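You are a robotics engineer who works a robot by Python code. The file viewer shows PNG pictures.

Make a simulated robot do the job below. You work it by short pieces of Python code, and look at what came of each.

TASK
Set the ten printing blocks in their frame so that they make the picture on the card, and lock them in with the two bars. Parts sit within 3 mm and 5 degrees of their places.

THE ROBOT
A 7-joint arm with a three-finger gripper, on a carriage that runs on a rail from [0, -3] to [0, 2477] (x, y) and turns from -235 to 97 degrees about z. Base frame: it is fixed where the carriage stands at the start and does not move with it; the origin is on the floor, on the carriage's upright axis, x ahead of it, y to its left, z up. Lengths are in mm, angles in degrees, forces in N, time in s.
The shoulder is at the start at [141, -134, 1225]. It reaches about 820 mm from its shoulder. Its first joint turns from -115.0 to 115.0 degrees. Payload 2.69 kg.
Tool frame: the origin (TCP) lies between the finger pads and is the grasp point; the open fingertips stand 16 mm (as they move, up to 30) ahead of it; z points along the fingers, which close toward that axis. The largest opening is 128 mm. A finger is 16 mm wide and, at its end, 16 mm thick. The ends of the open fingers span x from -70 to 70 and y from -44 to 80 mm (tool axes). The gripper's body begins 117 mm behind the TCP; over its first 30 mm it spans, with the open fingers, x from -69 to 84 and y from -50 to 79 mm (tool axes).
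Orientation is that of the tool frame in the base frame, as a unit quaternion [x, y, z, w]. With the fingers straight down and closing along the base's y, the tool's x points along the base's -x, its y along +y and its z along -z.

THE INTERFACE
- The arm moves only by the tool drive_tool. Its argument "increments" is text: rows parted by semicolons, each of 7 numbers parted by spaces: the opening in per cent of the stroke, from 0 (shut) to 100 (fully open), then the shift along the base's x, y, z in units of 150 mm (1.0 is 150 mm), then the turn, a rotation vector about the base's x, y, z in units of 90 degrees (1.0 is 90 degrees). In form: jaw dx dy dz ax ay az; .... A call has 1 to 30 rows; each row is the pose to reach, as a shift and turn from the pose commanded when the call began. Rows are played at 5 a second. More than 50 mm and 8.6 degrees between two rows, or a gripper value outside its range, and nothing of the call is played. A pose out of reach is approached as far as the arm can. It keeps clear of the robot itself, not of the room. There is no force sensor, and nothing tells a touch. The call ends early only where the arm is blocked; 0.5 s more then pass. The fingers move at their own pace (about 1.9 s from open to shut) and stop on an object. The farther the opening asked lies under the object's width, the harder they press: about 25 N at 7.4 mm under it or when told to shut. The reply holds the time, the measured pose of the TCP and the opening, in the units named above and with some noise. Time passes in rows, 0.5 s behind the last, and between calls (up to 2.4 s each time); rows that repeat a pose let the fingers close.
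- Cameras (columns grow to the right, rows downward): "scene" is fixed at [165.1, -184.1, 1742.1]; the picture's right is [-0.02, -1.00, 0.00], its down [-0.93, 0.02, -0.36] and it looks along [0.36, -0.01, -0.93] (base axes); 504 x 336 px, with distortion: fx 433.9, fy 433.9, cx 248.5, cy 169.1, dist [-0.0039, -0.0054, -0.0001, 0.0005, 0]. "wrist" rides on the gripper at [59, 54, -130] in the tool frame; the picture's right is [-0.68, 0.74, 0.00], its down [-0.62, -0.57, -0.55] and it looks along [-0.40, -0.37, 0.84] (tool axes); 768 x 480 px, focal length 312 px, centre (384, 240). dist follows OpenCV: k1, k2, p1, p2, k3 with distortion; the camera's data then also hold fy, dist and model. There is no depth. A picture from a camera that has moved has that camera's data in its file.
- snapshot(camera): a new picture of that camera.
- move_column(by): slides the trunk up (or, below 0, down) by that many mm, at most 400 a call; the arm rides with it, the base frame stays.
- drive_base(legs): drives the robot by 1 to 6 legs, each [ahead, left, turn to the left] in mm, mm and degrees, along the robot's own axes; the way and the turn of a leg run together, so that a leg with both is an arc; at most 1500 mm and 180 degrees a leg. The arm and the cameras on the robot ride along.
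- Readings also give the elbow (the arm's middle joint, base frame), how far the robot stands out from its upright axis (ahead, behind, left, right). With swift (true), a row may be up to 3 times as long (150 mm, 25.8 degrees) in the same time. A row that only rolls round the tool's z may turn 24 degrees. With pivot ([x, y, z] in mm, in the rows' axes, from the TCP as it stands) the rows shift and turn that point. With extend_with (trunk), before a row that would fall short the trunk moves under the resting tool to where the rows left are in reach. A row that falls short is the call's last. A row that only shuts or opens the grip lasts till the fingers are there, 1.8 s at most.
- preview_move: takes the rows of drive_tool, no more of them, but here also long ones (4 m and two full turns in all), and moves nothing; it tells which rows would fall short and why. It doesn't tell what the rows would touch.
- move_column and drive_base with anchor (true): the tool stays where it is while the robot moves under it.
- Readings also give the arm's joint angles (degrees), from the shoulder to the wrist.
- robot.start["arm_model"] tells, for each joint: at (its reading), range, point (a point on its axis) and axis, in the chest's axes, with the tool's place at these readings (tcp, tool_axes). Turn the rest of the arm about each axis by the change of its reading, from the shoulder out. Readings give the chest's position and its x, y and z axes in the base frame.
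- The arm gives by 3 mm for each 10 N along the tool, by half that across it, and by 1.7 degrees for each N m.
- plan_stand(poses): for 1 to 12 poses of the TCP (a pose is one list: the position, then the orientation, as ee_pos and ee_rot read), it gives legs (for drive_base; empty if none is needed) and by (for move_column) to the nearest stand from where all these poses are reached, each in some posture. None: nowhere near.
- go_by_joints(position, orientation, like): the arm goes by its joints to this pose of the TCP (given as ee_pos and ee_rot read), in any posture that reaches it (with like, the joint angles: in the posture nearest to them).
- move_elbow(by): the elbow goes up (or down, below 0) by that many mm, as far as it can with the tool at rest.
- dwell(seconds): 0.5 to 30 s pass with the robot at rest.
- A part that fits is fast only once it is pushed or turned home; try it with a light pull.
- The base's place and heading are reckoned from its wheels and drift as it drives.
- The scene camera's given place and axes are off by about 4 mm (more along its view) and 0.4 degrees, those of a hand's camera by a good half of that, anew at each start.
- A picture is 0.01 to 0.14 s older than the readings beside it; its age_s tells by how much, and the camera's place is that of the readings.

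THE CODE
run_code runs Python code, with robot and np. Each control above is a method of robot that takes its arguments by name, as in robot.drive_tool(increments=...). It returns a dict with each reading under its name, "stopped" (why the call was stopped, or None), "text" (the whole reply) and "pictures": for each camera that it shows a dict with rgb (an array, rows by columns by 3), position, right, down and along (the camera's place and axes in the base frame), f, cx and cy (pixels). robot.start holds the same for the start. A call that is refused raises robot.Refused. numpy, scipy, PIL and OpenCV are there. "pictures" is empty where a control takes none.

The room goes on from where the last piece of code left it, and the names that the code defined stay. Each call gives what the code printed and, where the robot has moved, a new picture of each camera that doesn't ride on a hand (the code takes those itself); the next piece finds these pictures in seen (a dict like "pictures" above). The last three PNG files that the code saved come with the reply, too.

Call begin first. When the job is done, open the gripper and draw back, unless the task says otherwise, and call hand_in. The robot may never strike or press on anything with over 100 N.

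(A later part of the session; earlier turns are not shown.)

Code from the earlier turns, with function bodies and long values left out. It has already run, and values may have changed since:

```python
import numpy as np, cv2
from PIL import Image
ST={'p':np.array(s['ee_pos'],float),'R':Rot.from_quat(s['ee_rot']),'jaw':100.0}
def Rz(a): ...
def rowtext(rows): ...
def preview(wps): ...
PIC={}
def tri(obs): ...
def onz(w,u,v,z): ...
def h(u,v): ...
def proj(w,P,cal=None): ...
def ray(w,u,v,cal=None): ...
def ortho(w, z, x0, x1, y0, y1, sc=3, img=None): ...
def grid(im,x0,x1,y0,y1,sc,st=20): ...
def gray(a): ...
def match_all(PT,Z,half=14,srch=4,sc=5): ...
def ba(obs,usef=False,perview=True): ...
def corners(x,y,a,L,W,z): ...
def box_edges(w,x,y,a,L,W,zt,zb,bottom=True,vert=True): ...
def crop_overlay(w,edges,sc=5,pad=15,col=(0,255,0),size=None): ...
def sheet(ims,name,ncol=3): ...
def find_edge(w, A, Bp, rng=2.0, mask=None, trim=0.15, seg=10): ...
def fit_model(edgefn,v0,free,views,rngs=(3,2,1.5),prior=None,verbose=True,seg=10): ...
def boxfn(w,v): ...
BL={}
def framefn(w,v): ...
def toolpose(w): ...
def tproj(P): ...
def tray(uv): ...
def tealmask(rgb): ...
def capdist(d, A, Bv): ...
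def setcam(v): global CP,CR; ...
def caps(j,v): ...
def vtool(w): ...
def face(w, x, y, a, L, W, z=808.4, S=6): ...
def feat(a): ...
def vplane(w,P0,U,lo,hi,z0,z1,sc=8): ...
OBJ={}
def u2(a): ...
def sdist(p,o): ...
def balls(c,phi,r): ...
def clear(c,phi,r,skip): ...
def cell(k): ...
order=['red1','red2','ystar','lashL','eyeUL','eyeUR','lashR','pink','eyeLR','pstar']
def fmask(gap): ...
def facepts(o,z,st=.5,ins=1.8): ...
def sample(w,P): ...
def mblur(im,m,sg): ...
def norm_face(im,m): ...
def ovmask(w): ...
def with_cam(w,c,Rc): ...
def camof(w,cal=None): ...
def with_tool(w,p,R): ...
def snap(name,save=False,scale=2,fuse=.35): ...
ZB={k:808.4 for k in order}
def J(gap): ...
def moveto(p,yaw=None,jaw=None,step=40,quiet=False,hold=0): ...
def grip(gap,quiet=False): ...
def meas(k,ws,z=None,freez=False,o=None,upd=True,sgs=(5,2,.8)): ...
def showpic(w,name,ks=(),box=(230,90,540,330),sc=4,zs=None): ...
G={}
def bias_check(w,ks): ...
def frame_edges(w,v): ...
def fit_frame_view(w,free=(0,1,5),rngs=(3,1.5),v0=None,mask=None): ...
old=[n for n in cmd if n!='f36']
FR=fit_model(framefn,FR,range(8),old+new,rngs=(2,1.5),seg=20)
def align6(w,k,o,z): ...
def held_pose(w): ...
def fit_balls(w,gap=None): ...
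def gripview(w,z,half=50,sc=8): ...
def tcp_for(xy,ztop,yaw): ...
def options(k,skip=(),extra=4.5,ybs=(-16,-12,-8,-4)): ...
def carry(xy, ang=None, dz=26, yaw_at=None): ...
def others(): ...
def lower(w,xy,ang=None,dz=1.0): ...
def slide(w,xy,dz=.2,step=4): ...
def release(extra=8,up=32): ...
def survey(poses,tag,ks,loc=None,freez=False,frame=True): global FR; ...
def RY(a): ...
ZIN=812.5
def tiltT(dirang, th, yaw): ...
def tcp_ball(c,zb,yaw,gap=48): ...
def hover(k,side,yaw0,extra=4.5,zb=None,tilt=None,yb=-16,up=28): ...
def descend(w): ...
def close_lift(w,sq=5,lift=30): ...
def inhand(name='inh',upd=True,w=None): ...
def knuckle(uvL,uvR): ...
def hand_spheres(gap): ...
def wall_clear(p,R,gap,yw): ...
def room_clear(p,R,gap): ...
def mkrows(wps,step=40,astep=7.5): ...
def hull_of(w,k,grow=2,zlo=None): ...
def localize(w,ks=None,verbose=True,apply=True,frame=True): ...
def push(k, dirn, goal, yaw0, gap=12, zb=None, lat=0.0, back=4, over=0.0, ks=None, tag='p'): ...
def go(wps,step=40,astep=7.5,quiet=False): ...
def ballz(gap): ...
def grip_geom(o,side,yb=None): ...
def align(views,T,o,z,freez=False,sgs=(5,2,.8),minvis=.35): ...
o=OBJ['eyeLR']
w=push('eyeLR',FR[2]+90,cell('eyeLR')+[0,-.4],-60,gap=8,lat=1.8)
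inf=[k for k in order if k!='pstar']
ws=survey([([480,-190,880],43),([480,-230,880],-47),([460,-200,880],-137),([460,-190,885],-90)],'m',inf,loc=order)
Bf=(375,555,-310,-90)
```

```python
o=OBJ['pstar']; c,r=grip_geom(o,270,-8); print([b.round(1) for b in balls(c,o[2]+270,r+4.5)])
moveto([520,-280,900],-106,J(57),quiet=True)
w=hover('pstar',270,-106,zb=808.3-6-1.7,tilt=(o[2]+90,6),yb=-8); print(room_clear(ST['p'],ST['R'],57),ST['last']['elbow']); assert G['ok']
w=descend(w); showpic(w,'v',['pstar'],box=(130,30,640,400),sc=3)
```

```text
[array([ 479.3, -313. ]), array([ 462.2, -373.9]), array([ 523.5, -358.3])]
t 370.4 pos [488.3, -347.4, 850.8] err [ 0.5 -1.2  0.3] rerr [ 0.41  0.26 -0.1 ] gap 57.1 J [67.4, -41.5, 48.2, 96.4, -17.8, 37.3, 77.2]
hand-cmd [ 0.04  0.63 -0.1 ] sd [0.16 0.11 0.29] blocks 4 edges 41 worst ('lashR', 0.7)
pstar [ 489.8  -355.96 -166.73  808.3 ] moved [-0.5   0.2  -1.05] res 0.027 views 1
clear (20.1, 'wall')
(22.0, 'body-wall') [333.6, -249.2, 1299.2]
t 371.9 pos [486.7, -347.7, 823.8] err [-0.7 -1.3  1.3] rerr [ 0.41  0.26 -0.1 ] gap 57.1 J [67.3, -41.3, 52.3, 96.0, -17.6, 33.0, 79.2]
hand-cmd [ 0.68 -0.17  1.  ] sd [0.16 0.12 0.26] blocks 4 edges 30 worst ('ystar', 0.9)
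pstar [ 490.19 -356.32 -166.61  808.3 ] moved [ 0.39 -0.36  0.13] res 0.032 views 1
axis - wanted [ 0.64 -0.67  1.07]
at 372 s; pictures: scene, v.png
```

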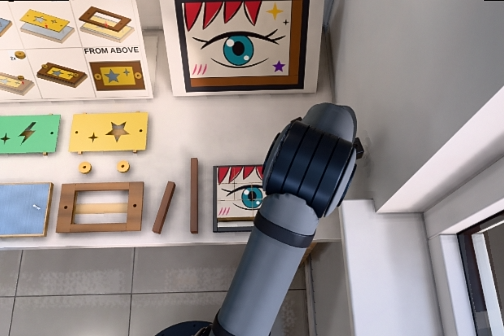

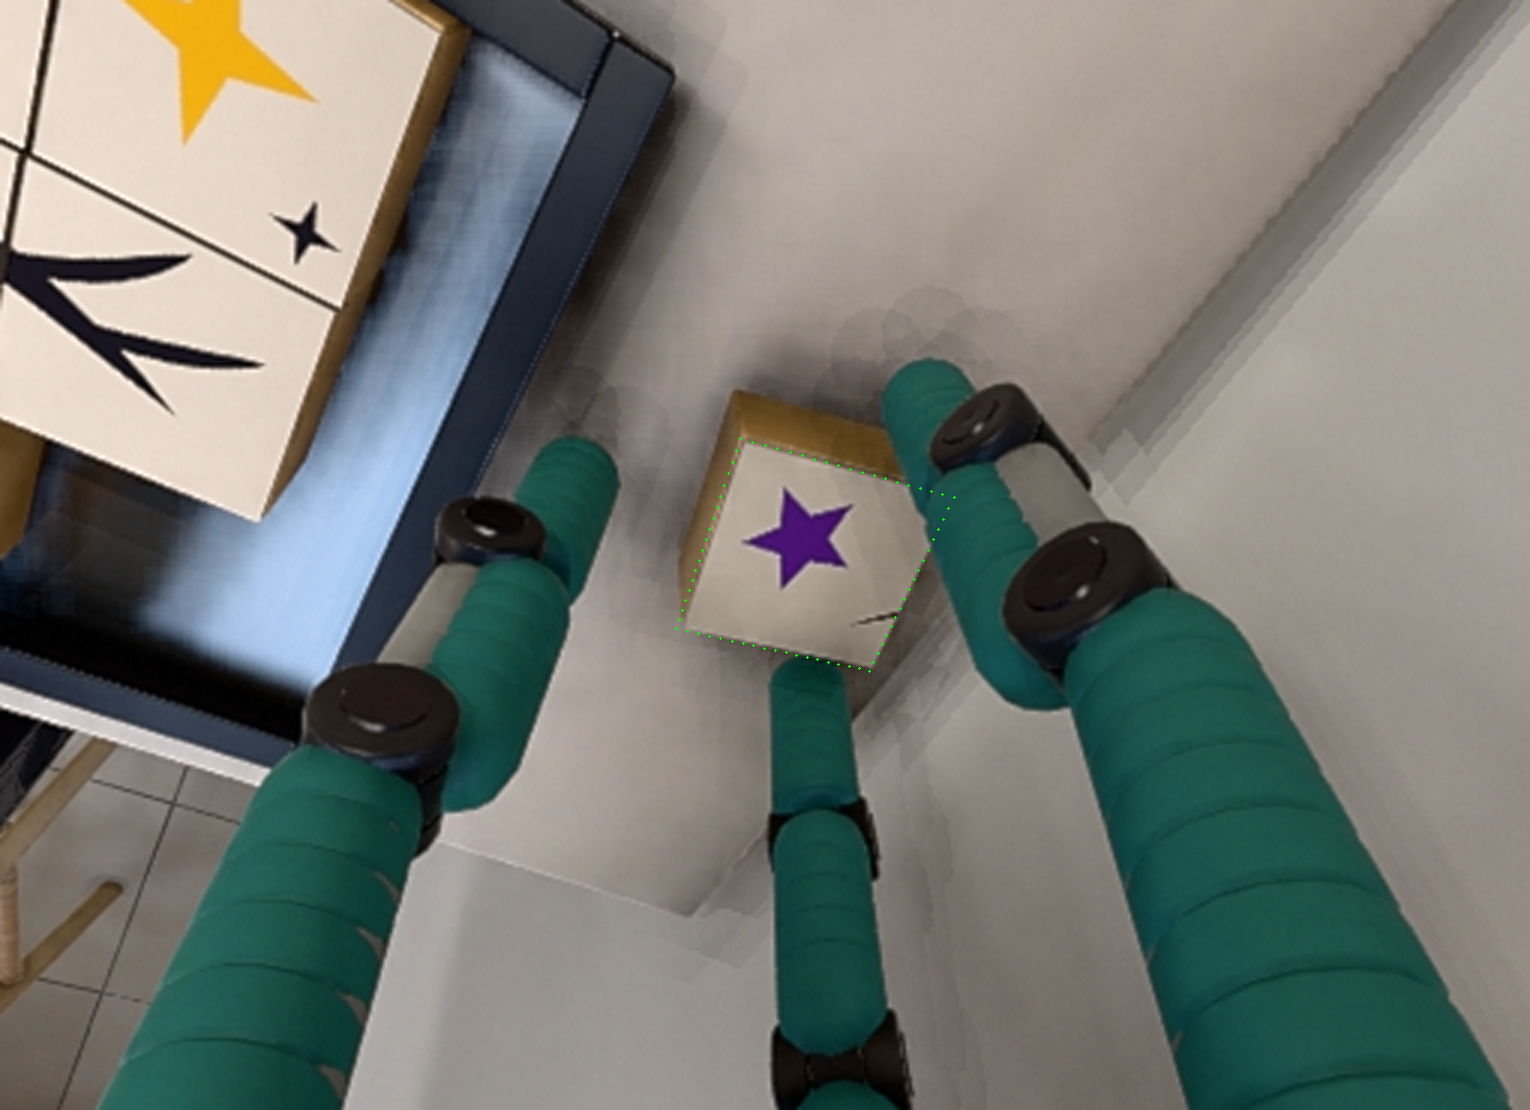

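```python
w=close_lift(w,lift=42); assert G['ok']
moveto([580,-240,ST['p'][2]],step=20,quiet=True)
G['zin']=808.3
w=carry([610,-190],dz=34,yaw_at=60); assert G['ok']
w=lower(w,[610,-190],dz=.3)
w=release()
w=hover('pstar',270,-60,zb=808.3-5.4,yb=-28); assert G['ok']
w=descend(w); showpic(w,'v',['pstar'],box=(130,30,640,400),sc=3)
```

```text
t 373.0 pos [487.2, -346.6, 822.7] err [-0.2 -0.2  0.2] rerr [ 0.41  0.26 -0.1 ] gap 48.0 J [67.3, -41.4, 52.2, 96.2, -17.6, 32.9, 79.5]
in hand: shift [ 0.49  0.61 -0.01] turn 0.33 res 0.034
t 374.9 pos [487.7, -347.2, 865.0] err [ 0.3 -0.8  0.5] rerr [ 0.32  0.19 -0.03] gap 48.0 J [66.6, -40.5, 45.8, 96.9, -18.0, 39.3, 75.9]
in hand: shift [ 0.01 -0.   -0.  ] turn -0.11 res 0.037
t 383.3 pos [610.1, -199.8, 859.1] err [-0.3 -0.3  1.6] rerr [ 0.02 -0.15 -0.12] gap 48.0 J [53.3, -40.4, 58.5, 69.6, -9.6, 62.6, -95.1]
hand-cmd [-0.17  1.1   0.36] sd [0.17 0.59 0.92] blocks 1 edges 18 worst ('red1', 0.1)
in hand: shift [ 0.05 -0.05 -0.01] turn -0.24 res 0.035
frame seen at [0.01 0.  ]
t 385.1 pos [610.7, -200.5, 825.4] err [ 0.2 -0.2  1.9] rerr [ 0.06 -0.01  0.06] gap 48.0 J [53.0, -40.1, 63.1, 68.7, -7.9, 58.5, -94.9]
hand-cmd [0.2  1.78 0.91] sd [0.18 0.67 0.85] blocks 1 edges 21 worst ('red1', 0.2)
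in hand: shift [ 0.01  0.01 -0.  ] turn 0.23 res 0.036
held at [ 6.1032e+02 -1.8908e+02  1.7000e-01] 809.23 wanted [ 610 -190]
t 386.1 pos [610.6, -200.8, 825.5] err [ 0.1 -0.5  2. ] rerr [ 0.06 -0.01  0.06] gap 55.7 J [53.0, -40.0, 63.0, 68.7, -7.9, 58.4, -95.0]
t 387.8 pos [611.1, -201.6, 856.6] err [ 0.6 -1.3  1.1] rerr [ 0.06 -0.01  0.06] gap 55.7 J [52.6, -39.5, 58.9, 69.6, -9.5, 62.5, -95.8]
hand-cmd [0.46 1.02 0.12] sd [0.18 0.61 0.92] blocks 1 edges 18 worst ('red1', 0.5)
pstar [ 610.1  -188.23    0.87  808.3 ] moved [-0.22  0.85  0.7 ] res 0.025 views 1
off its cell [174.91  63.54]
t 393.4 pos [610.0, -217.2, 854.3] err [-0.5 -1.   1.4] rerr [ 0.13  0.46 -0.1 ] gap 56.9 J [50.0, -37.8, 57.7, 73.0, -15.4, 57.8, 31.6]
hand-cmd [-0.48  0.44  0.81] sd [0.27 0.12 0.31] blocks 7 edges 34 worst ('red1', 0.8)
pstar [ 6.1038e+02 -1.8843e+02  7.7000e-01  8.0830e+02] moved [ 0.28 -0.2  -0.1 ] res 0.027 views 1
clear (37.6, 'red2')
t 395.1 pos [610.7, -217.3, 825.5] err [-0.4 -0.5  1.3] rerr [ 0.13  0.46 -0.1 ] gap 56.9 J [51.5, -39.6, 62.1, 71.2, -14.6, 54.9, 32.8]
hand-cmd [-1.03 -0.    0.59] sd [0.27 0.14 0.26] blocks 6 edges 22 worst ('lashL', 0.6)
pstar [ 6.1027e+02 -1.8837e+02  7.1000e-01  8.0830e+02] moved [-0.11  0.06 -0.06] res 0.037 views 1
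axis - wanted [-0.65 -0.35 -0.06]
at 395 s; pictures: scene, v.png
```

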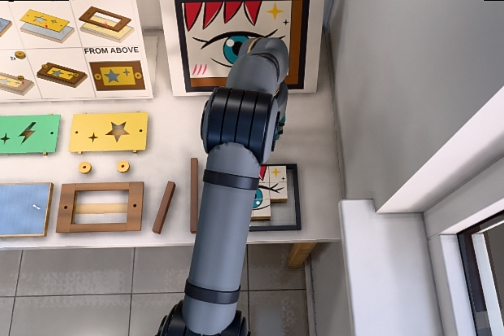

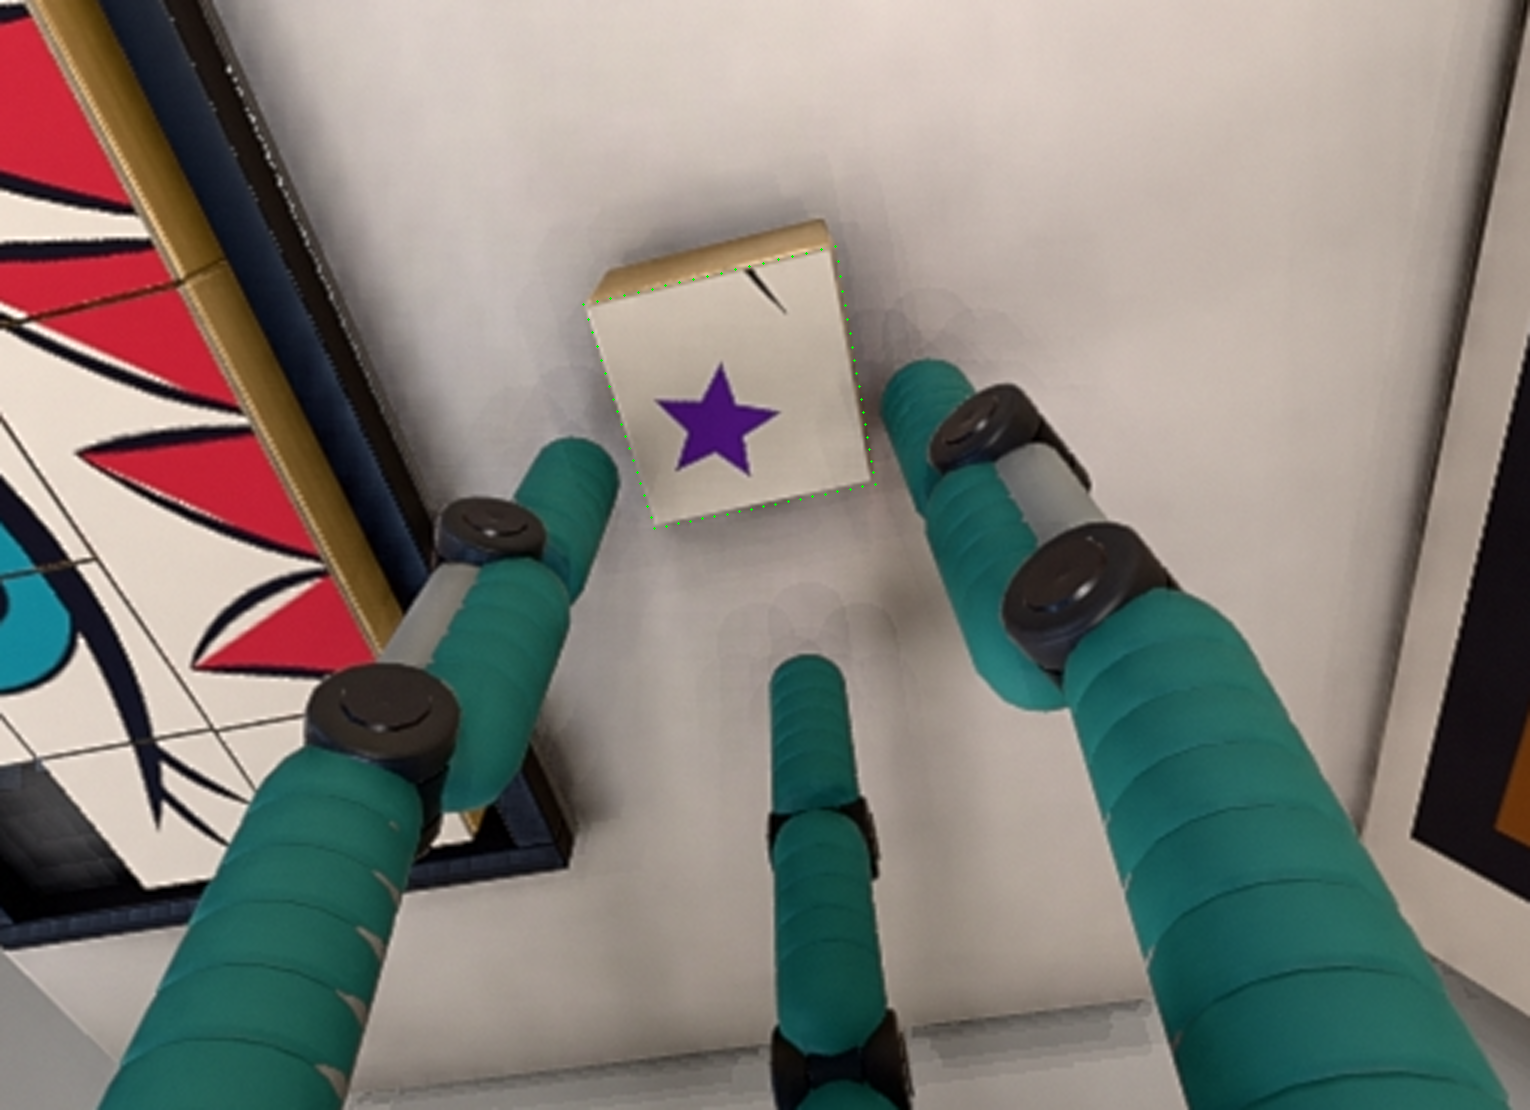

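```python
w=close_lift(w,lift=40); assert G['ok']
tgt=cell('pstar')+[-15.6,-15.6]
w=carry(tgt,dz=31,yaw_at=-60); assert G['ok']
print(room_clear(ST['p'],ST['R'],52),ST['last']['elbow'],G['rel'])
def margins(w):
    k=G['k']; o,z=held_pose(w); p,R=vtool(w); C=corners(*o,z)[:,:2]-FR[:2]; cx=C@u2(FR[2]); cy=C@u2(FR[2]+90)
    bs=[p+R.apply([*(u2(a)*(w['finger_gap']/2+8)),ballz(w['finger_gap'])]) for a in (90,210,330)]
    print('walls near/far/right/left',[round(float(x),2) for x in (cx.min()+FR[6]/2,FR[6]/2-cx.max(),cy.min()+FR[7]/2,FR[7]/2-cy.max())],'top z %.1f'%z,
      'balls',[(min((round(float(sdist(b,OBJ[q])-8),1),q) for q in OBJ if q!=k),round(float(b[2]-8),1)) for b in bs])
margins(w)
showpic(w,'v',['pstar','lashR','eyeLR'],box=(130,30,640,400),sc=3)
```

```text
t 396.2 pos [610.8, -217.3, 825.6] err [-0.3 -0.5  1.4] rerr [ 0.13  0.46 -0.1 ] gap 48.0 J [51.5, -39.6, 62.0, 71.2, -14.6, 54.9, 32.8]
in hand: shift [ 0.22 -0.57  0.  ] turn -0.48 res 0.046
t 398.1 pos [611.2, -217.5, 864.1] err [ 0.1 -0.7 -0.1] rerr [ 0.13  0.46 -0.1 ] gap 48.0 J [50.8, -38.8, 56.8, 72.0, -16.2, 60.2, 31.1]
in hand: shift [ 0.   -0.01  0.  ] turn 0.01 res 0.047
t 401.0 pos [419.9, -297.3, 860.4] err [ 0.1 -1.7  0.4] rerr [0.13 0.46 0.04] gap 48.0 J [79.9, -56.8, 42.4, 108.8, -8.8, 33.8, 27.6]
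hand-cmd [0.87 0.04 0.04] sd [0.11 0.12 0.35] blocks 3 edges 16 worst ('eyeLR', 0.4)
in hand: shift [-0.01 -0.01  0.  ] turn 0.24 res 0.053
frame seen at [-0.02  0.03]
(14.1, 'body-sill') [290.6, -240.3, 1329.7] [24.39353947 14.23744988 16.52943498]
walls near/far/right/left [3.19, 93.82, 2.73, 133.94] top z 843.5 balls [((2.0, 'lashR'), 829.9), ((57.3, 'lashR'), 830.1), ((44.4, 'eyeLR'), 830.2)]
at 401 s; pictures: scene, v.png
```

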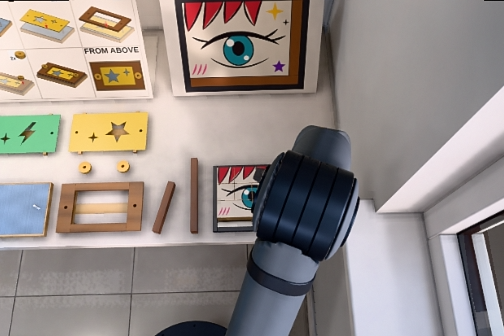

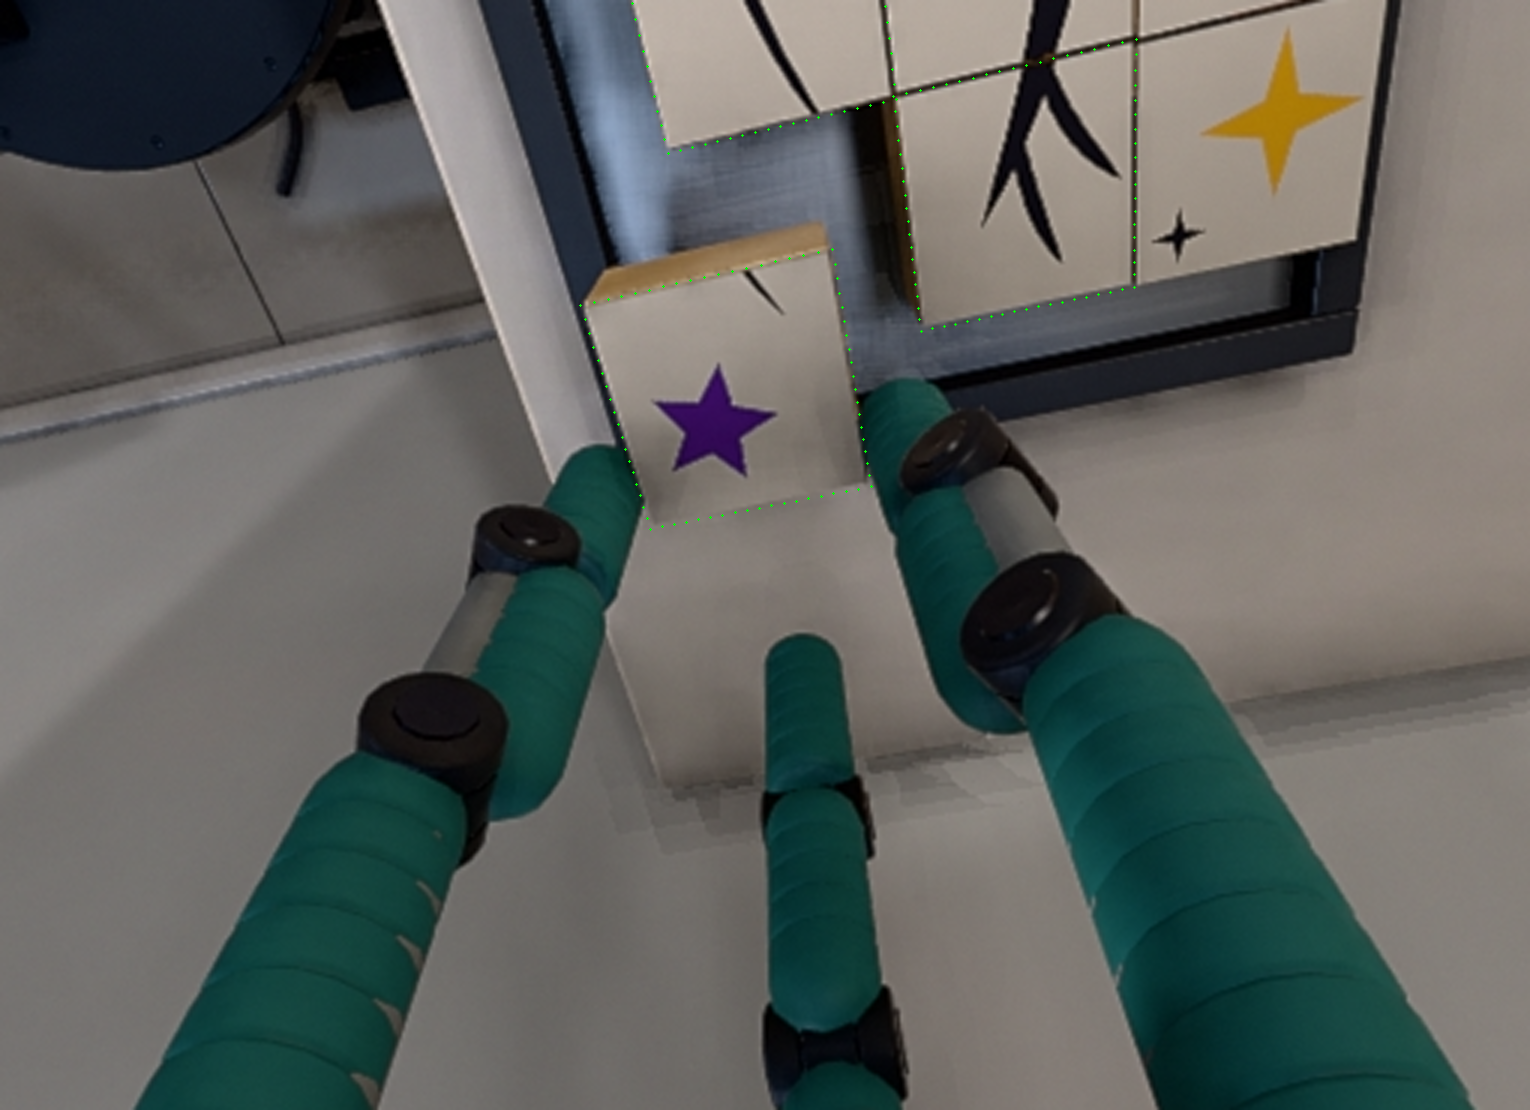

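```python
def servo(w,xy,ztop,step=4,name='sv'):
    o,z=held_pose(w); moveto(ST['p']+[xy[0]-o[0],xy[1]-o[1],ztop-z],step=step,hold=1,quiet=True)
    w=snap(name); localize(w,others()); inhand(w=w,upd=False); margins(w); return w
w=servo(w,tgt+[-.3,0],ZIN+13,step=5); assert G['ok']
w=servo(w,tgt+[-.3,0],ZIN+1.5,step=3); assert G['ok']
w=servo(w,tgt+[-1.3,-1.3],ZIN+.3,step=1); assert G['ok']
showpic(w,'v2',['pstar','lashR','eyeLR'])
w=release(extra=5); showpic(w,'v',['pstar','lashR','eyeLR'])
for k in ('lashR','eyeLR'): meas(k,[w],upd=False)
```

```text
hand-cmd [0.46 0.33 0.6 ] sd [0.12 0.13 0.33] blocks 3 edges 16 worst ('lashR', 0.3)
in hand: shift [0.02 0.01 0.  ] turn -0.19 res 0.050
walls near/far/right/left [1.79, 95.23, 3.05, 133.63] top z 826.1 balls [((2.9, 'lashR'), 812.5), ((57.8, 'lashR'), 812.5), ((44.7, 'eyeLR'), 812.8)]
hand-cmd [1.09 0.49 0.45] sd [0.12 0.13 0.31] blocks 3 edges 16 worst ('eyeLR', 0.6)
in hand: shift [0.02 0.01 0.  ] turn -0.05 res 0.051
walls near/far/right/left [2.76, 94.25, 2.83, 133.85] top z 813.8 balls [((2.3, 'lashR'), 800.2), ((57.4, 'lashR'), 800.3), ((44.5, 'eyeLR'), 800.5)]
hand-cmd [0.72 0.73 0.11] sd [0.15 0.17 0.36] blocks 2 edges 23 worst ('lashR', 0.4)
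in hand: shift [0.03 0.02 0.  ] turn 0.02 res 0.051
walls near/far/right/left [0.75, 96.26, 1.65, 135.03] top z 812.5 balls [((4.5, 'lashR'), 798.8), ((59.5, 'lashR'), 798.9), ((46.4, 'eyeLR'), 799.1)]
t 405.5 pos [416.8, -297.6, 829.2] err [-0.7 -0.2  0.3] rerr [0.13 0.46 0.04] gap 52.7 J [80.2, -56.9, 47.3, 108.7, -7.3, 28.1, 28.9]
t 407.2 pos [417.9, -297.0, 861.1] err [0.4 0.4 0.2] rerr [-0.04  0.16  0.04] gap 52.7 J [79.6, -56.1, 41.8, 109.8, -8.6, 33.1, 27.5]
hand-cmd [ 0.82  0.67 -0.09] sd [0.12 0.12 0.35] blocks 3 edges 21 worst ('eyeLR', 0.5)
pstar [ 4.1792e+02 -2.6817e+02  5.1000e-01  8.1250e+02] moved [0.03 0.26 0.1 ] res 0.032 views 1
off its cell [-17.27 -16.4 ]
lashR [ 4.7442e+02 -2.5185e+02  2.3000e-01  8.1250e+02] moved [ 0.    0.   -0.01] res 0.030 views 1
eyeLR [ 4.3505e+02 -2.1306e+02  5.4000e-01  8.1250e+02] moved [-0.04 -0.09  0.14] res 0.021 views 1
at 407 s; pictures: scene, v2.png, v.png
```

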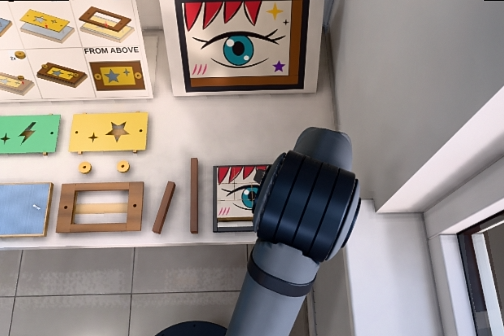

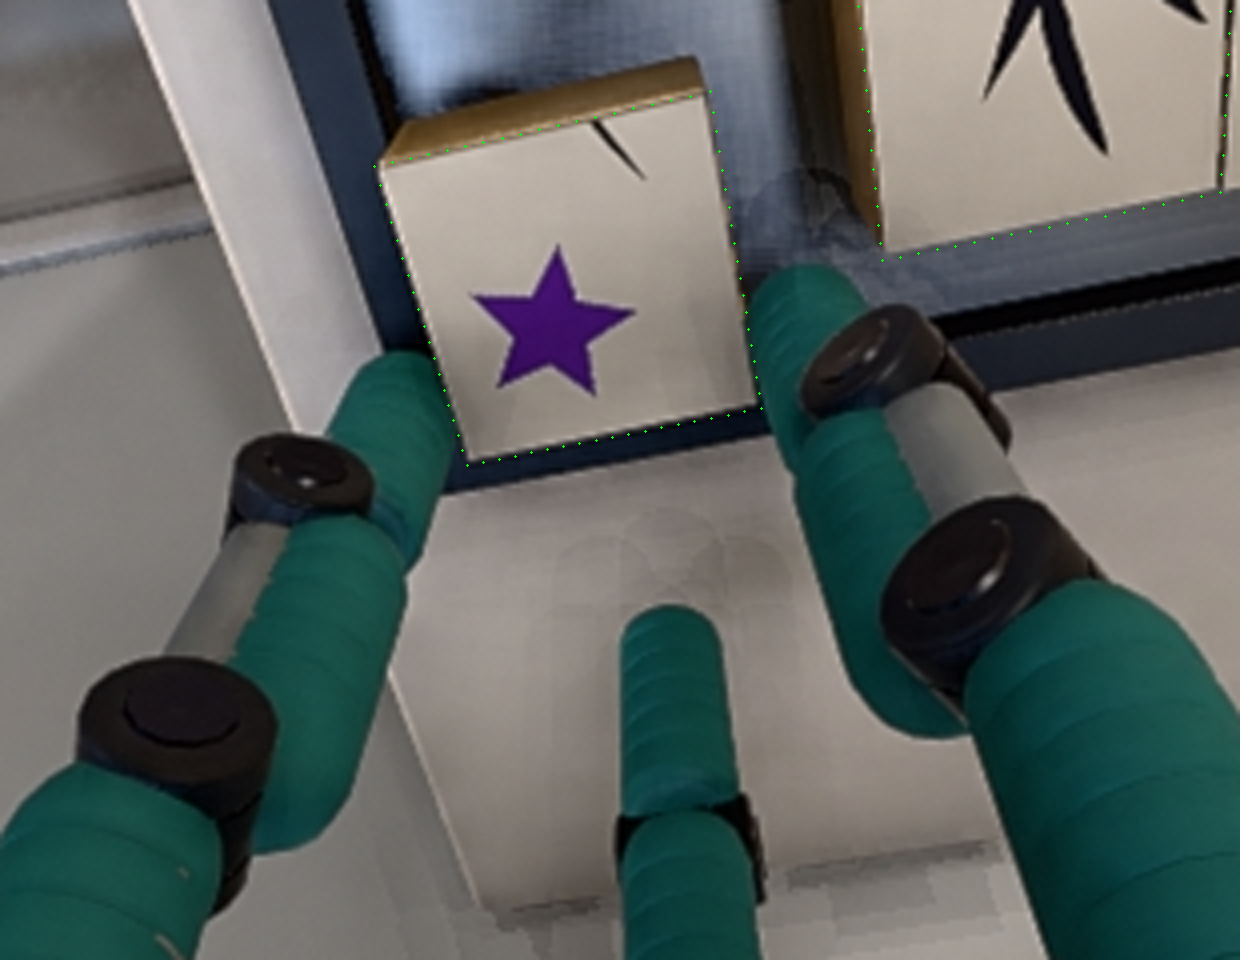

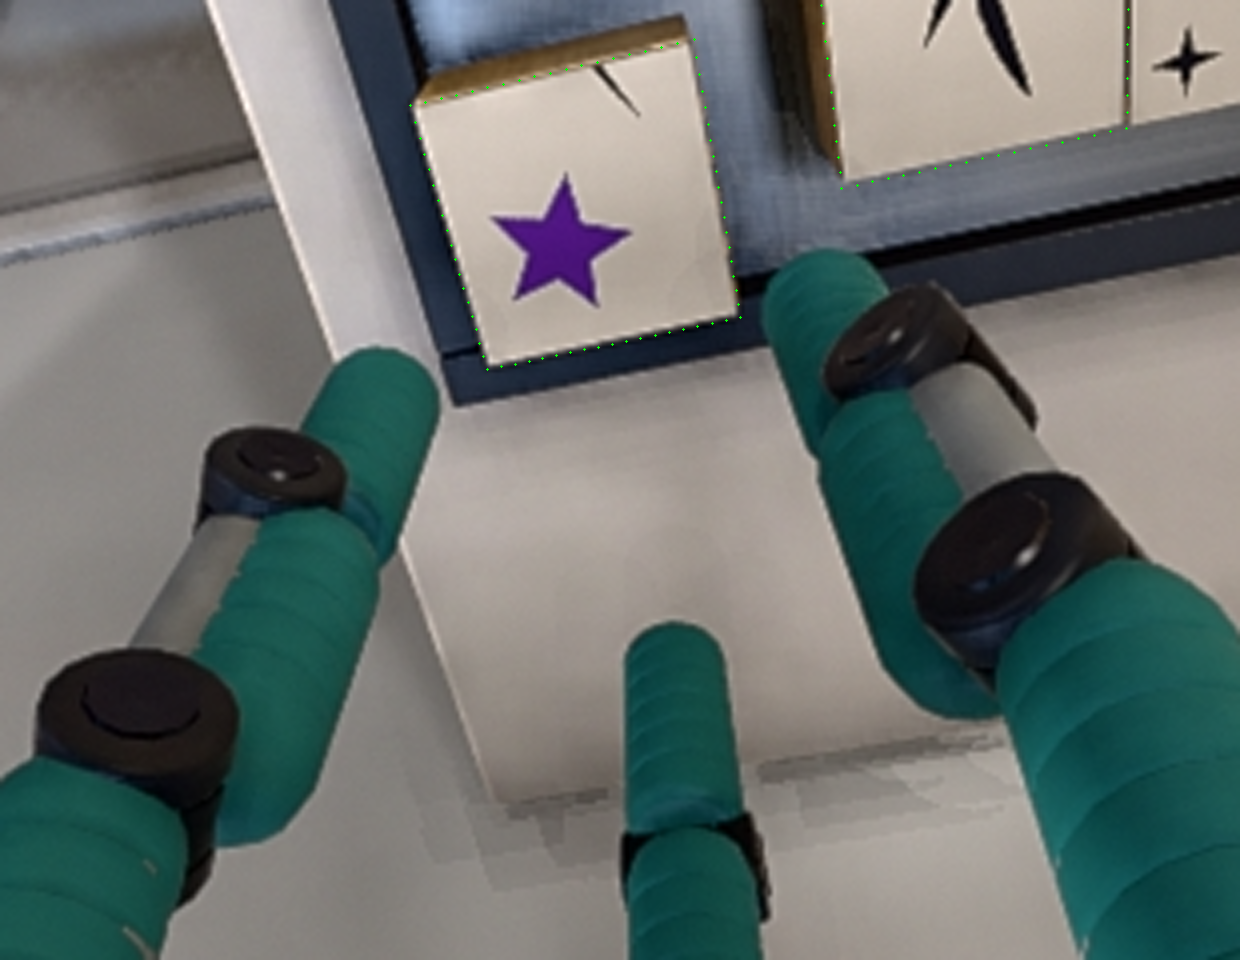

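```python
moveto(ST['p']+[0,25,0],quiet=True)
w=push('pstar',FR[2],np.array([cell('pstar')[0]-.6,OBJ['pstar'][1]]),-150)
showpic(w,'v2',['pstar','lashR','eyeLR'],box=(130,0,640,370),sc=3)
w=push('pstar',FR[2]+90,cell('pstar')+[0,-.7],-60,gap=8,lat=1.0,back=3)
showpic(w,'v',['pstar','lashR','eyeLR'],box=(130,0,640,370),sc=3)
```

```text
hand-cmd [1.32 1.24 0.34] sd [0.11 0.16 0.28] blocks 5 edges 23 worst ('eyeUR', 1.1)
pstar [ 4.1794e+02 -2.6791e+02  2.7000e-01  8.1250e+02] moved [ 0.02  0.26 -0.23] res 0.029 views 1
hand-cmd [0.58 1.24 0.43] sd [0.1  0.14 0.24] blocks 6 edges 27 worst ('lashR', 0.6)
pstar [ 4.3226e+02 -2.6763e+02 -1.2000e-01  8.1250e+02] moved [-0.33  0.24 -0.39] res 0.033 views 1
tips to face 0.41 left 2.33
hand-cmd [0.57 1.14 0.53] sd [0.1  0.14 0.24] blocks 6 edges 26 worst ('eyeUL', 0.6)
pstar [ 4.3458e+02 -2.6764e+02 -9.0000e-02  8.1250e+02] moved [-0.01 -0.02  0.03] res 0.033 views 1
tips past the goal -0.42
hand-cmd [0.5  1.1  0.56] sd [0.09 0.13 0.24] blocks 7 edges 27 worst ('red1', 0.5)
pstar [ 4.3462e+02 -2.6770e+02  1.6000e-01  8.1250e+02] moved [ 0.03 -0.08  0.28] res 0.028 views 1
off its cell [ -0.57 -15.93]
hand-cmd [0.98 1.09 0.35] sd [0.13 0.15 0.4 ] blocks 2 edges 22 worst ('lashR', 0.2)
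pstar [ 4.3451e+02 -2.6767e+02  3.0000e-02  8.1250e+02] moved [-0.11  0.02 -0.13] res 0.028 views 1
hand-cmd [1.   0.98 0.62] sd [0.1  0.11 0.29] blocks 4 edges 25 worst ('ystar', 0.4)
pstar [ 434.85 -254.34   -0.    812.5 ] moved [ 0.38  0.13 -0.04] res 0.037 views 1
tips to face 0.24 left 1.87
hand-cmd [1.16 0.45 0.62] sd [0.1  0.11 0.29] blocks 4 edges 25 worst ('eyeLR', 0.6)
pstar [ 4.3489e+02 -2.5299e+02  4.0000e-02  8.1250e+02] moved [ 0.04 -0.52  0.05] res 0.038 views 1
tips past the goal -0.77
hand-cmd [1.57 1.07 0.36] sd [0.1  0.11 0.33] blocks 4 edges 24 worst ('eyeUR', 0.4)
pstar [ 4.3489e+02 -2.5287e+02 -1.6000e-01  8.1250e+02] moved [ 0.04 -0.4  -0.15] res 0.026 views 1
off its cell [-0.3  -1.11]
at 427 s; pictures: scene, v2.png, v.png
```

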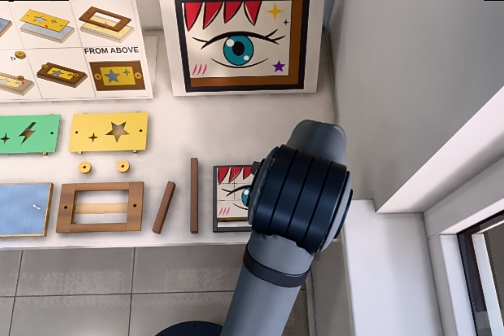

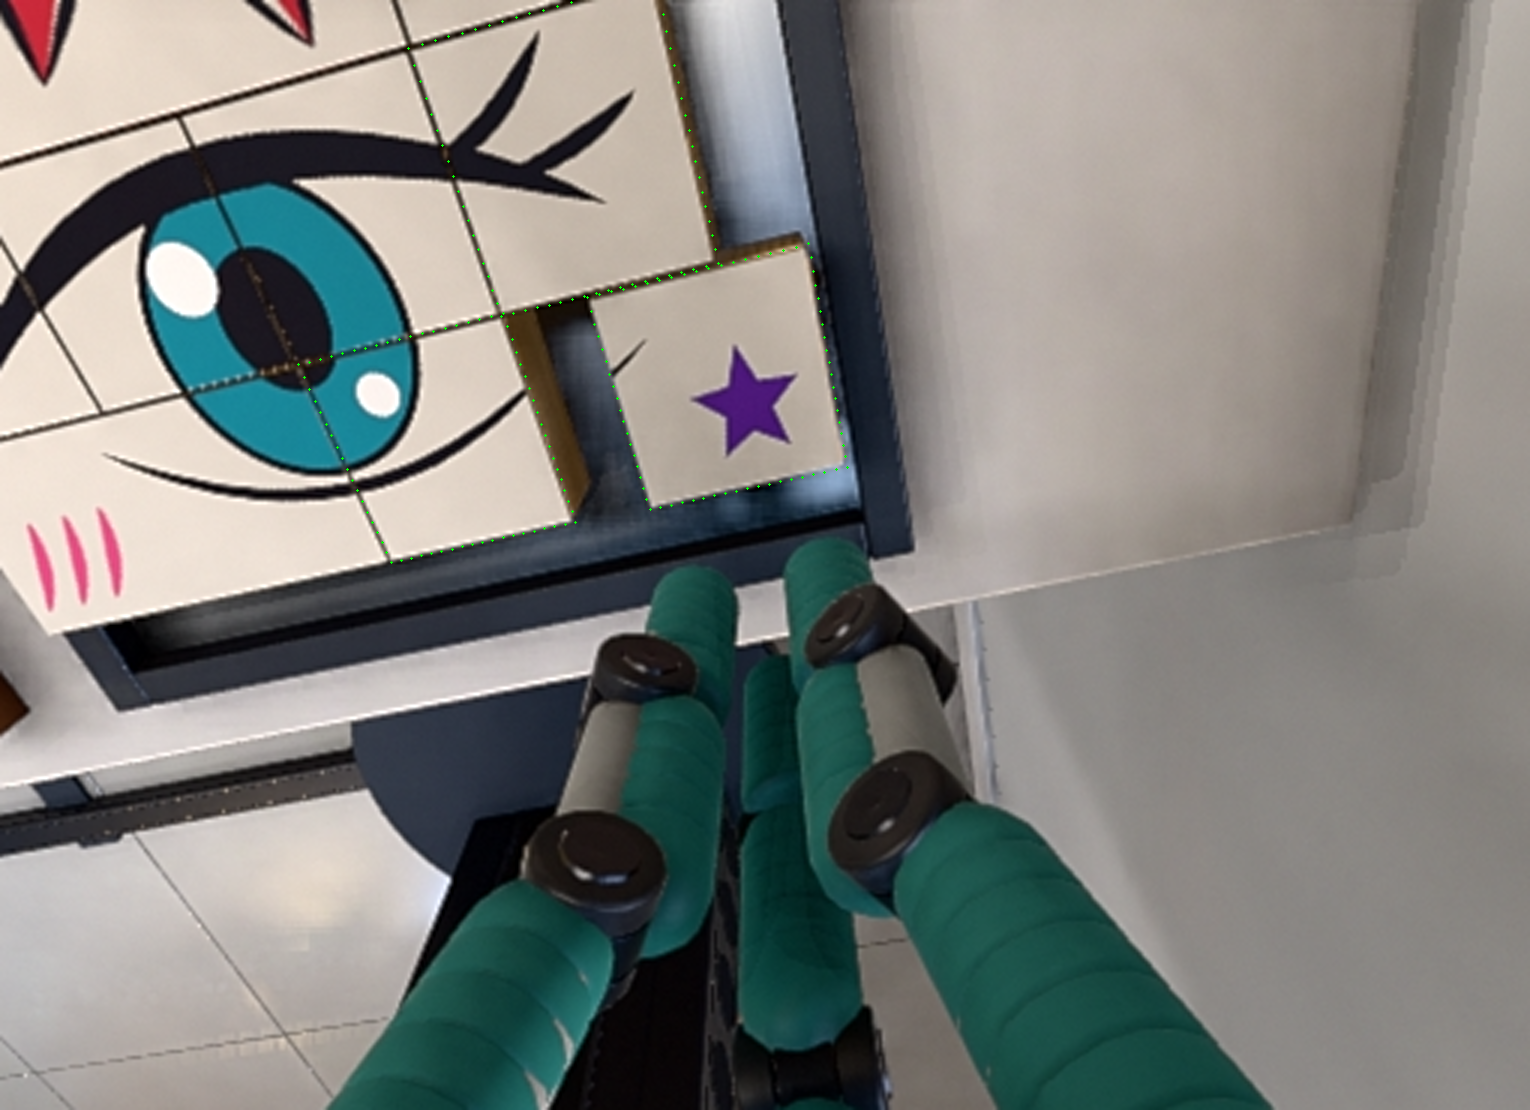

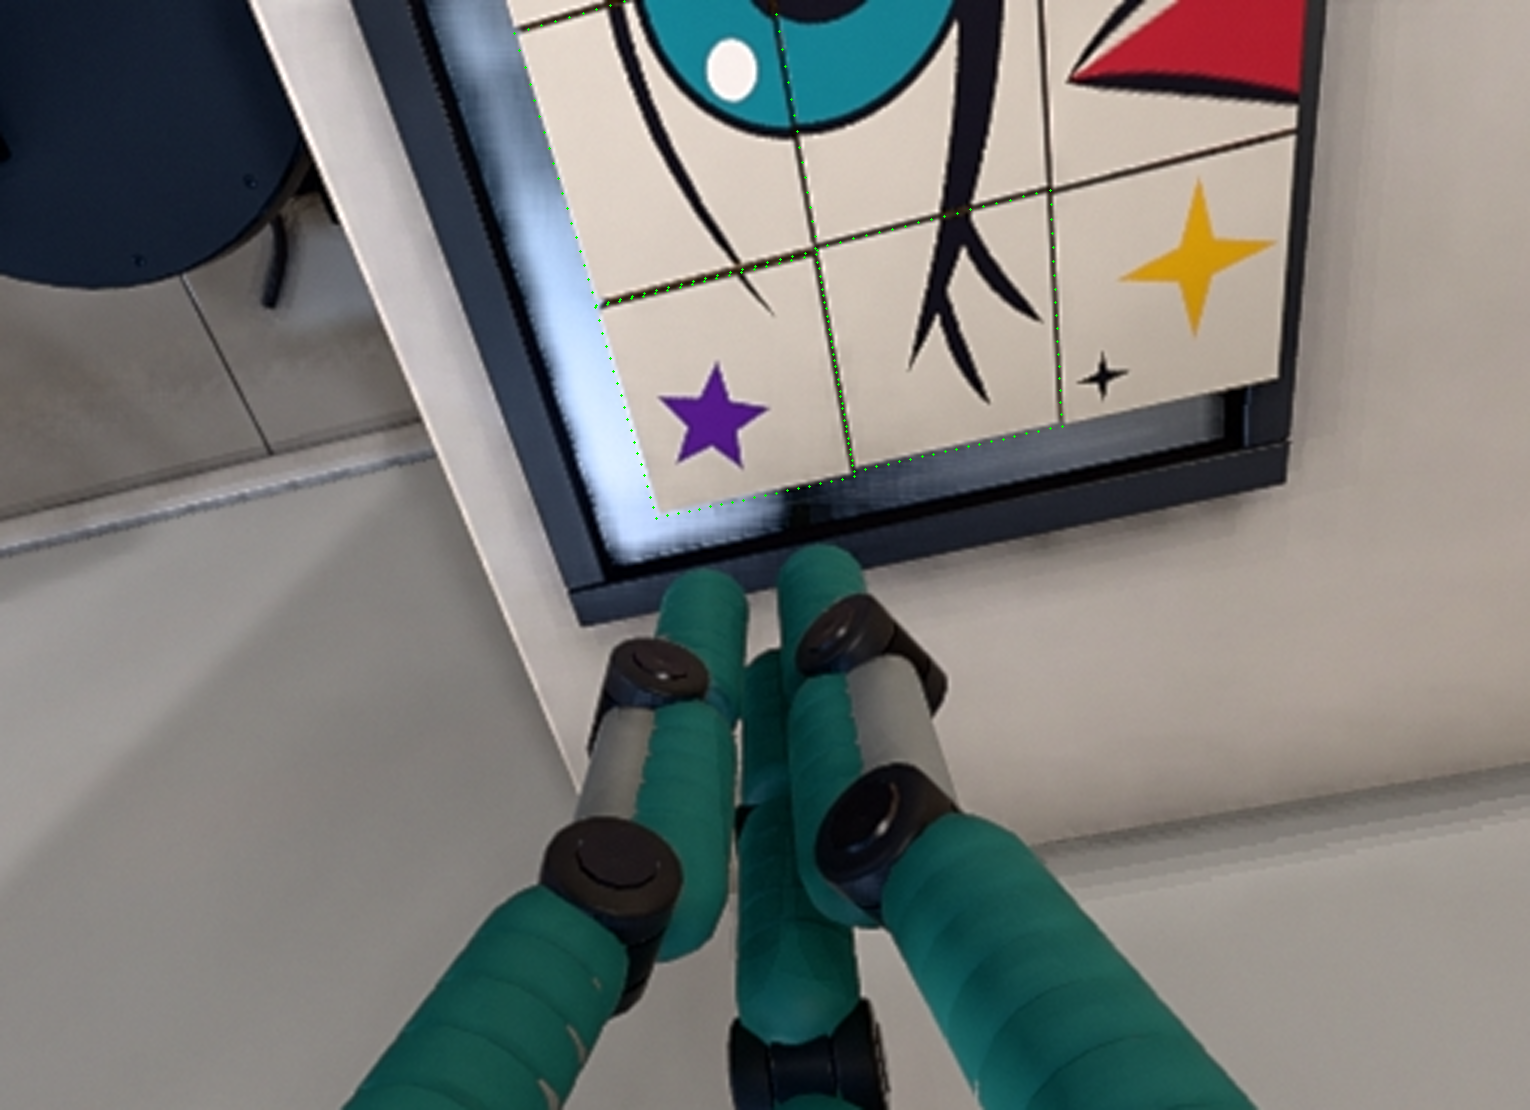

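```python
G.clear(); moveto(ST['p']+[20,50,20],quiet=True)
ws=survey([([470,-220,875],-47),([450,-200,875],43),([450,-190,875],-137),([460,-90,875],-137),([470,-70,875],-47),([470,-60,875],43),([470,-60,875],120)],'n',order,loc=order)
for k in order: print(k,(OBJ[k][:2]-cell(k)).round(2),OBJ[k][2].round(2))
vs=['n3','n4','n5','n6']
for k in ('long','short'): fit_model(boxfn,BL[k],range(7),vs,rngs=(2,1.5),seg=12); BL[k]=fit_model(boxfn,BL[k],range(7),vs+old,rngs=(2,1.5),seg=12)
sheet([crop_overlay(PIC[n],boxfn(PIC[n],BL[k]),size=(600,600)) for k,n in [('long','n3'),('long','n4'),('long','n5'),('short','n3'),('short','n6'),('short','n5')]],'v')
```

```text
hand-cmd [0.66 0.21 0.02] sd [0.07 0.09 0.2 ] blocks 10 edges 35 worst ('lashL', 0.6)
hand-cmd [ 1.71  0.3  -0.1 ] sd [0.11 0.07 0.21] blocks 10 edges 48 worst ('red1', 0.7)
hand-cmd [0.29 0.18 0.48] sd [0.08 0.07 0.19] blocks 10 edges 55 worst ('ystar', 0.5)
hand-cmd [ 0.01 -1.1   0.63] sd [0.13 0.14 0.25] blocks 5 edges 58 worst ('red1', 1.0)
hand-cmd [ 0.74 -0.13 -0.13] sd [0.12 0.32 0.36] blocks 6 edges 24 worst ('red1', 1.1)
hand-cmd [ 0.16 -0.14 -0.  ] sd [0.12 0.16 0.26] blocks 6 edges 44 worst ('lashL', 0.6)
hand-cmd [-0.11 -0.26  0.09] sd [0.13 0.13 0.45] blocks 2 edges 14 worst ('red1', 0.2)
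red1 [ 5.1312e+02 -1.3351e+02  4.2000e-01  8.1250e+02] moved [ 0.05 -0.03  0.01] res 0.036 views 7
red2 [ 5.1323e+02 -1.9273e+02  2.3000e-01  8.1250e+02] moved [-0.03 -0.03 -0.07] res 0.042 views 5
ystar [ 5.1363e+02 -2.5201e+02 -1.1000e-01  8.1250e+02] moved [-0.05  0.02 -0.15] res 0.020 views 4
lashL [ 4.7407e+02 -1.3342e+02  1.7000e-01  8.1250e+02] moved [ 0.03 -0.01 -0.07] res 0.022 views 7
eyeUL [ 4.7409e+02 -1.7281e+02 -3.4000e-01  8.1250e+02] moved [0.01 0.01 0.07] res 0.049 views 5
eyeUR [ 4.7423e+02 -2.1245e+02  1.0000e-02  8.1250e+02] moved [-0.02  0.03 -0.04] res 0.024 views 5
lashR [ 4.7435e+02 -2.5183e+02  1.3000e-01  8.1250e+02] moved [-0.06  0.03 -0.11] res 0.026 views 5
pink [ 4.3437e+02 -1.5339e+02  3.8000e-01  8.1250e+02] moved [ 0.   -0.   -0.02] res 0.023 views 7
eyeLR [ 4.3508e+02 -2.1296e+02  4.6000e-01  8.1250e+02] moved [-0.    0.    0.06] res 0.025 views 6
pstar [ 4.3492e+02 -2.5287e+02 -1.2000e-01  8.1250e+02] moved [0.03 0.   0.04] res 0.023 views 5
frame moved [[-0.1, 0.03, -0.1], [0.45, -0.03, -0.02], [0.04, 0.0, -0.05], [0.01, 0.4, 0.05], [-0.16, -0.29, 0.06], [-0.07, -0.29, 0.09], [0.18, -0.01, 0.16]]
red1 [-0.73 -0.47] 0.42
red2 [-0.79 -0.44] 0.23
ystar [-0.56 -0.47] -0.11
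lashL [-0.27 -0.26] 0.17
eyeUL [-0.37 -0.16] -0.34
eyeUR [-0.34 -0.3 ] 0.01
lashR [-0.34 -0.17] 0.13
pink [-0.53 -0.37] 0.38
eyeLR [ 0.01 -0.69] 0.46
pstar [-0.27 -1.1 ] -0.12
[473.52, -61.77, 1.15, 173.94, 14.75, 806.35, 784.78] n 151 med 0.15
[473.59, -61.69, 1.11, 174.01, 14.8, 806.3, 785.17] n 419 med 0.17
[445.96, 5.72, -15.02, 118.18, 15.29, 805.83, 785.1] n 102 med 0.14
[446.02, 5.69, -14.95, 118.22, 15.07, 805.95, 785.22] n 240 med 0.18
at 447 s; pictures: scene, v.png
```

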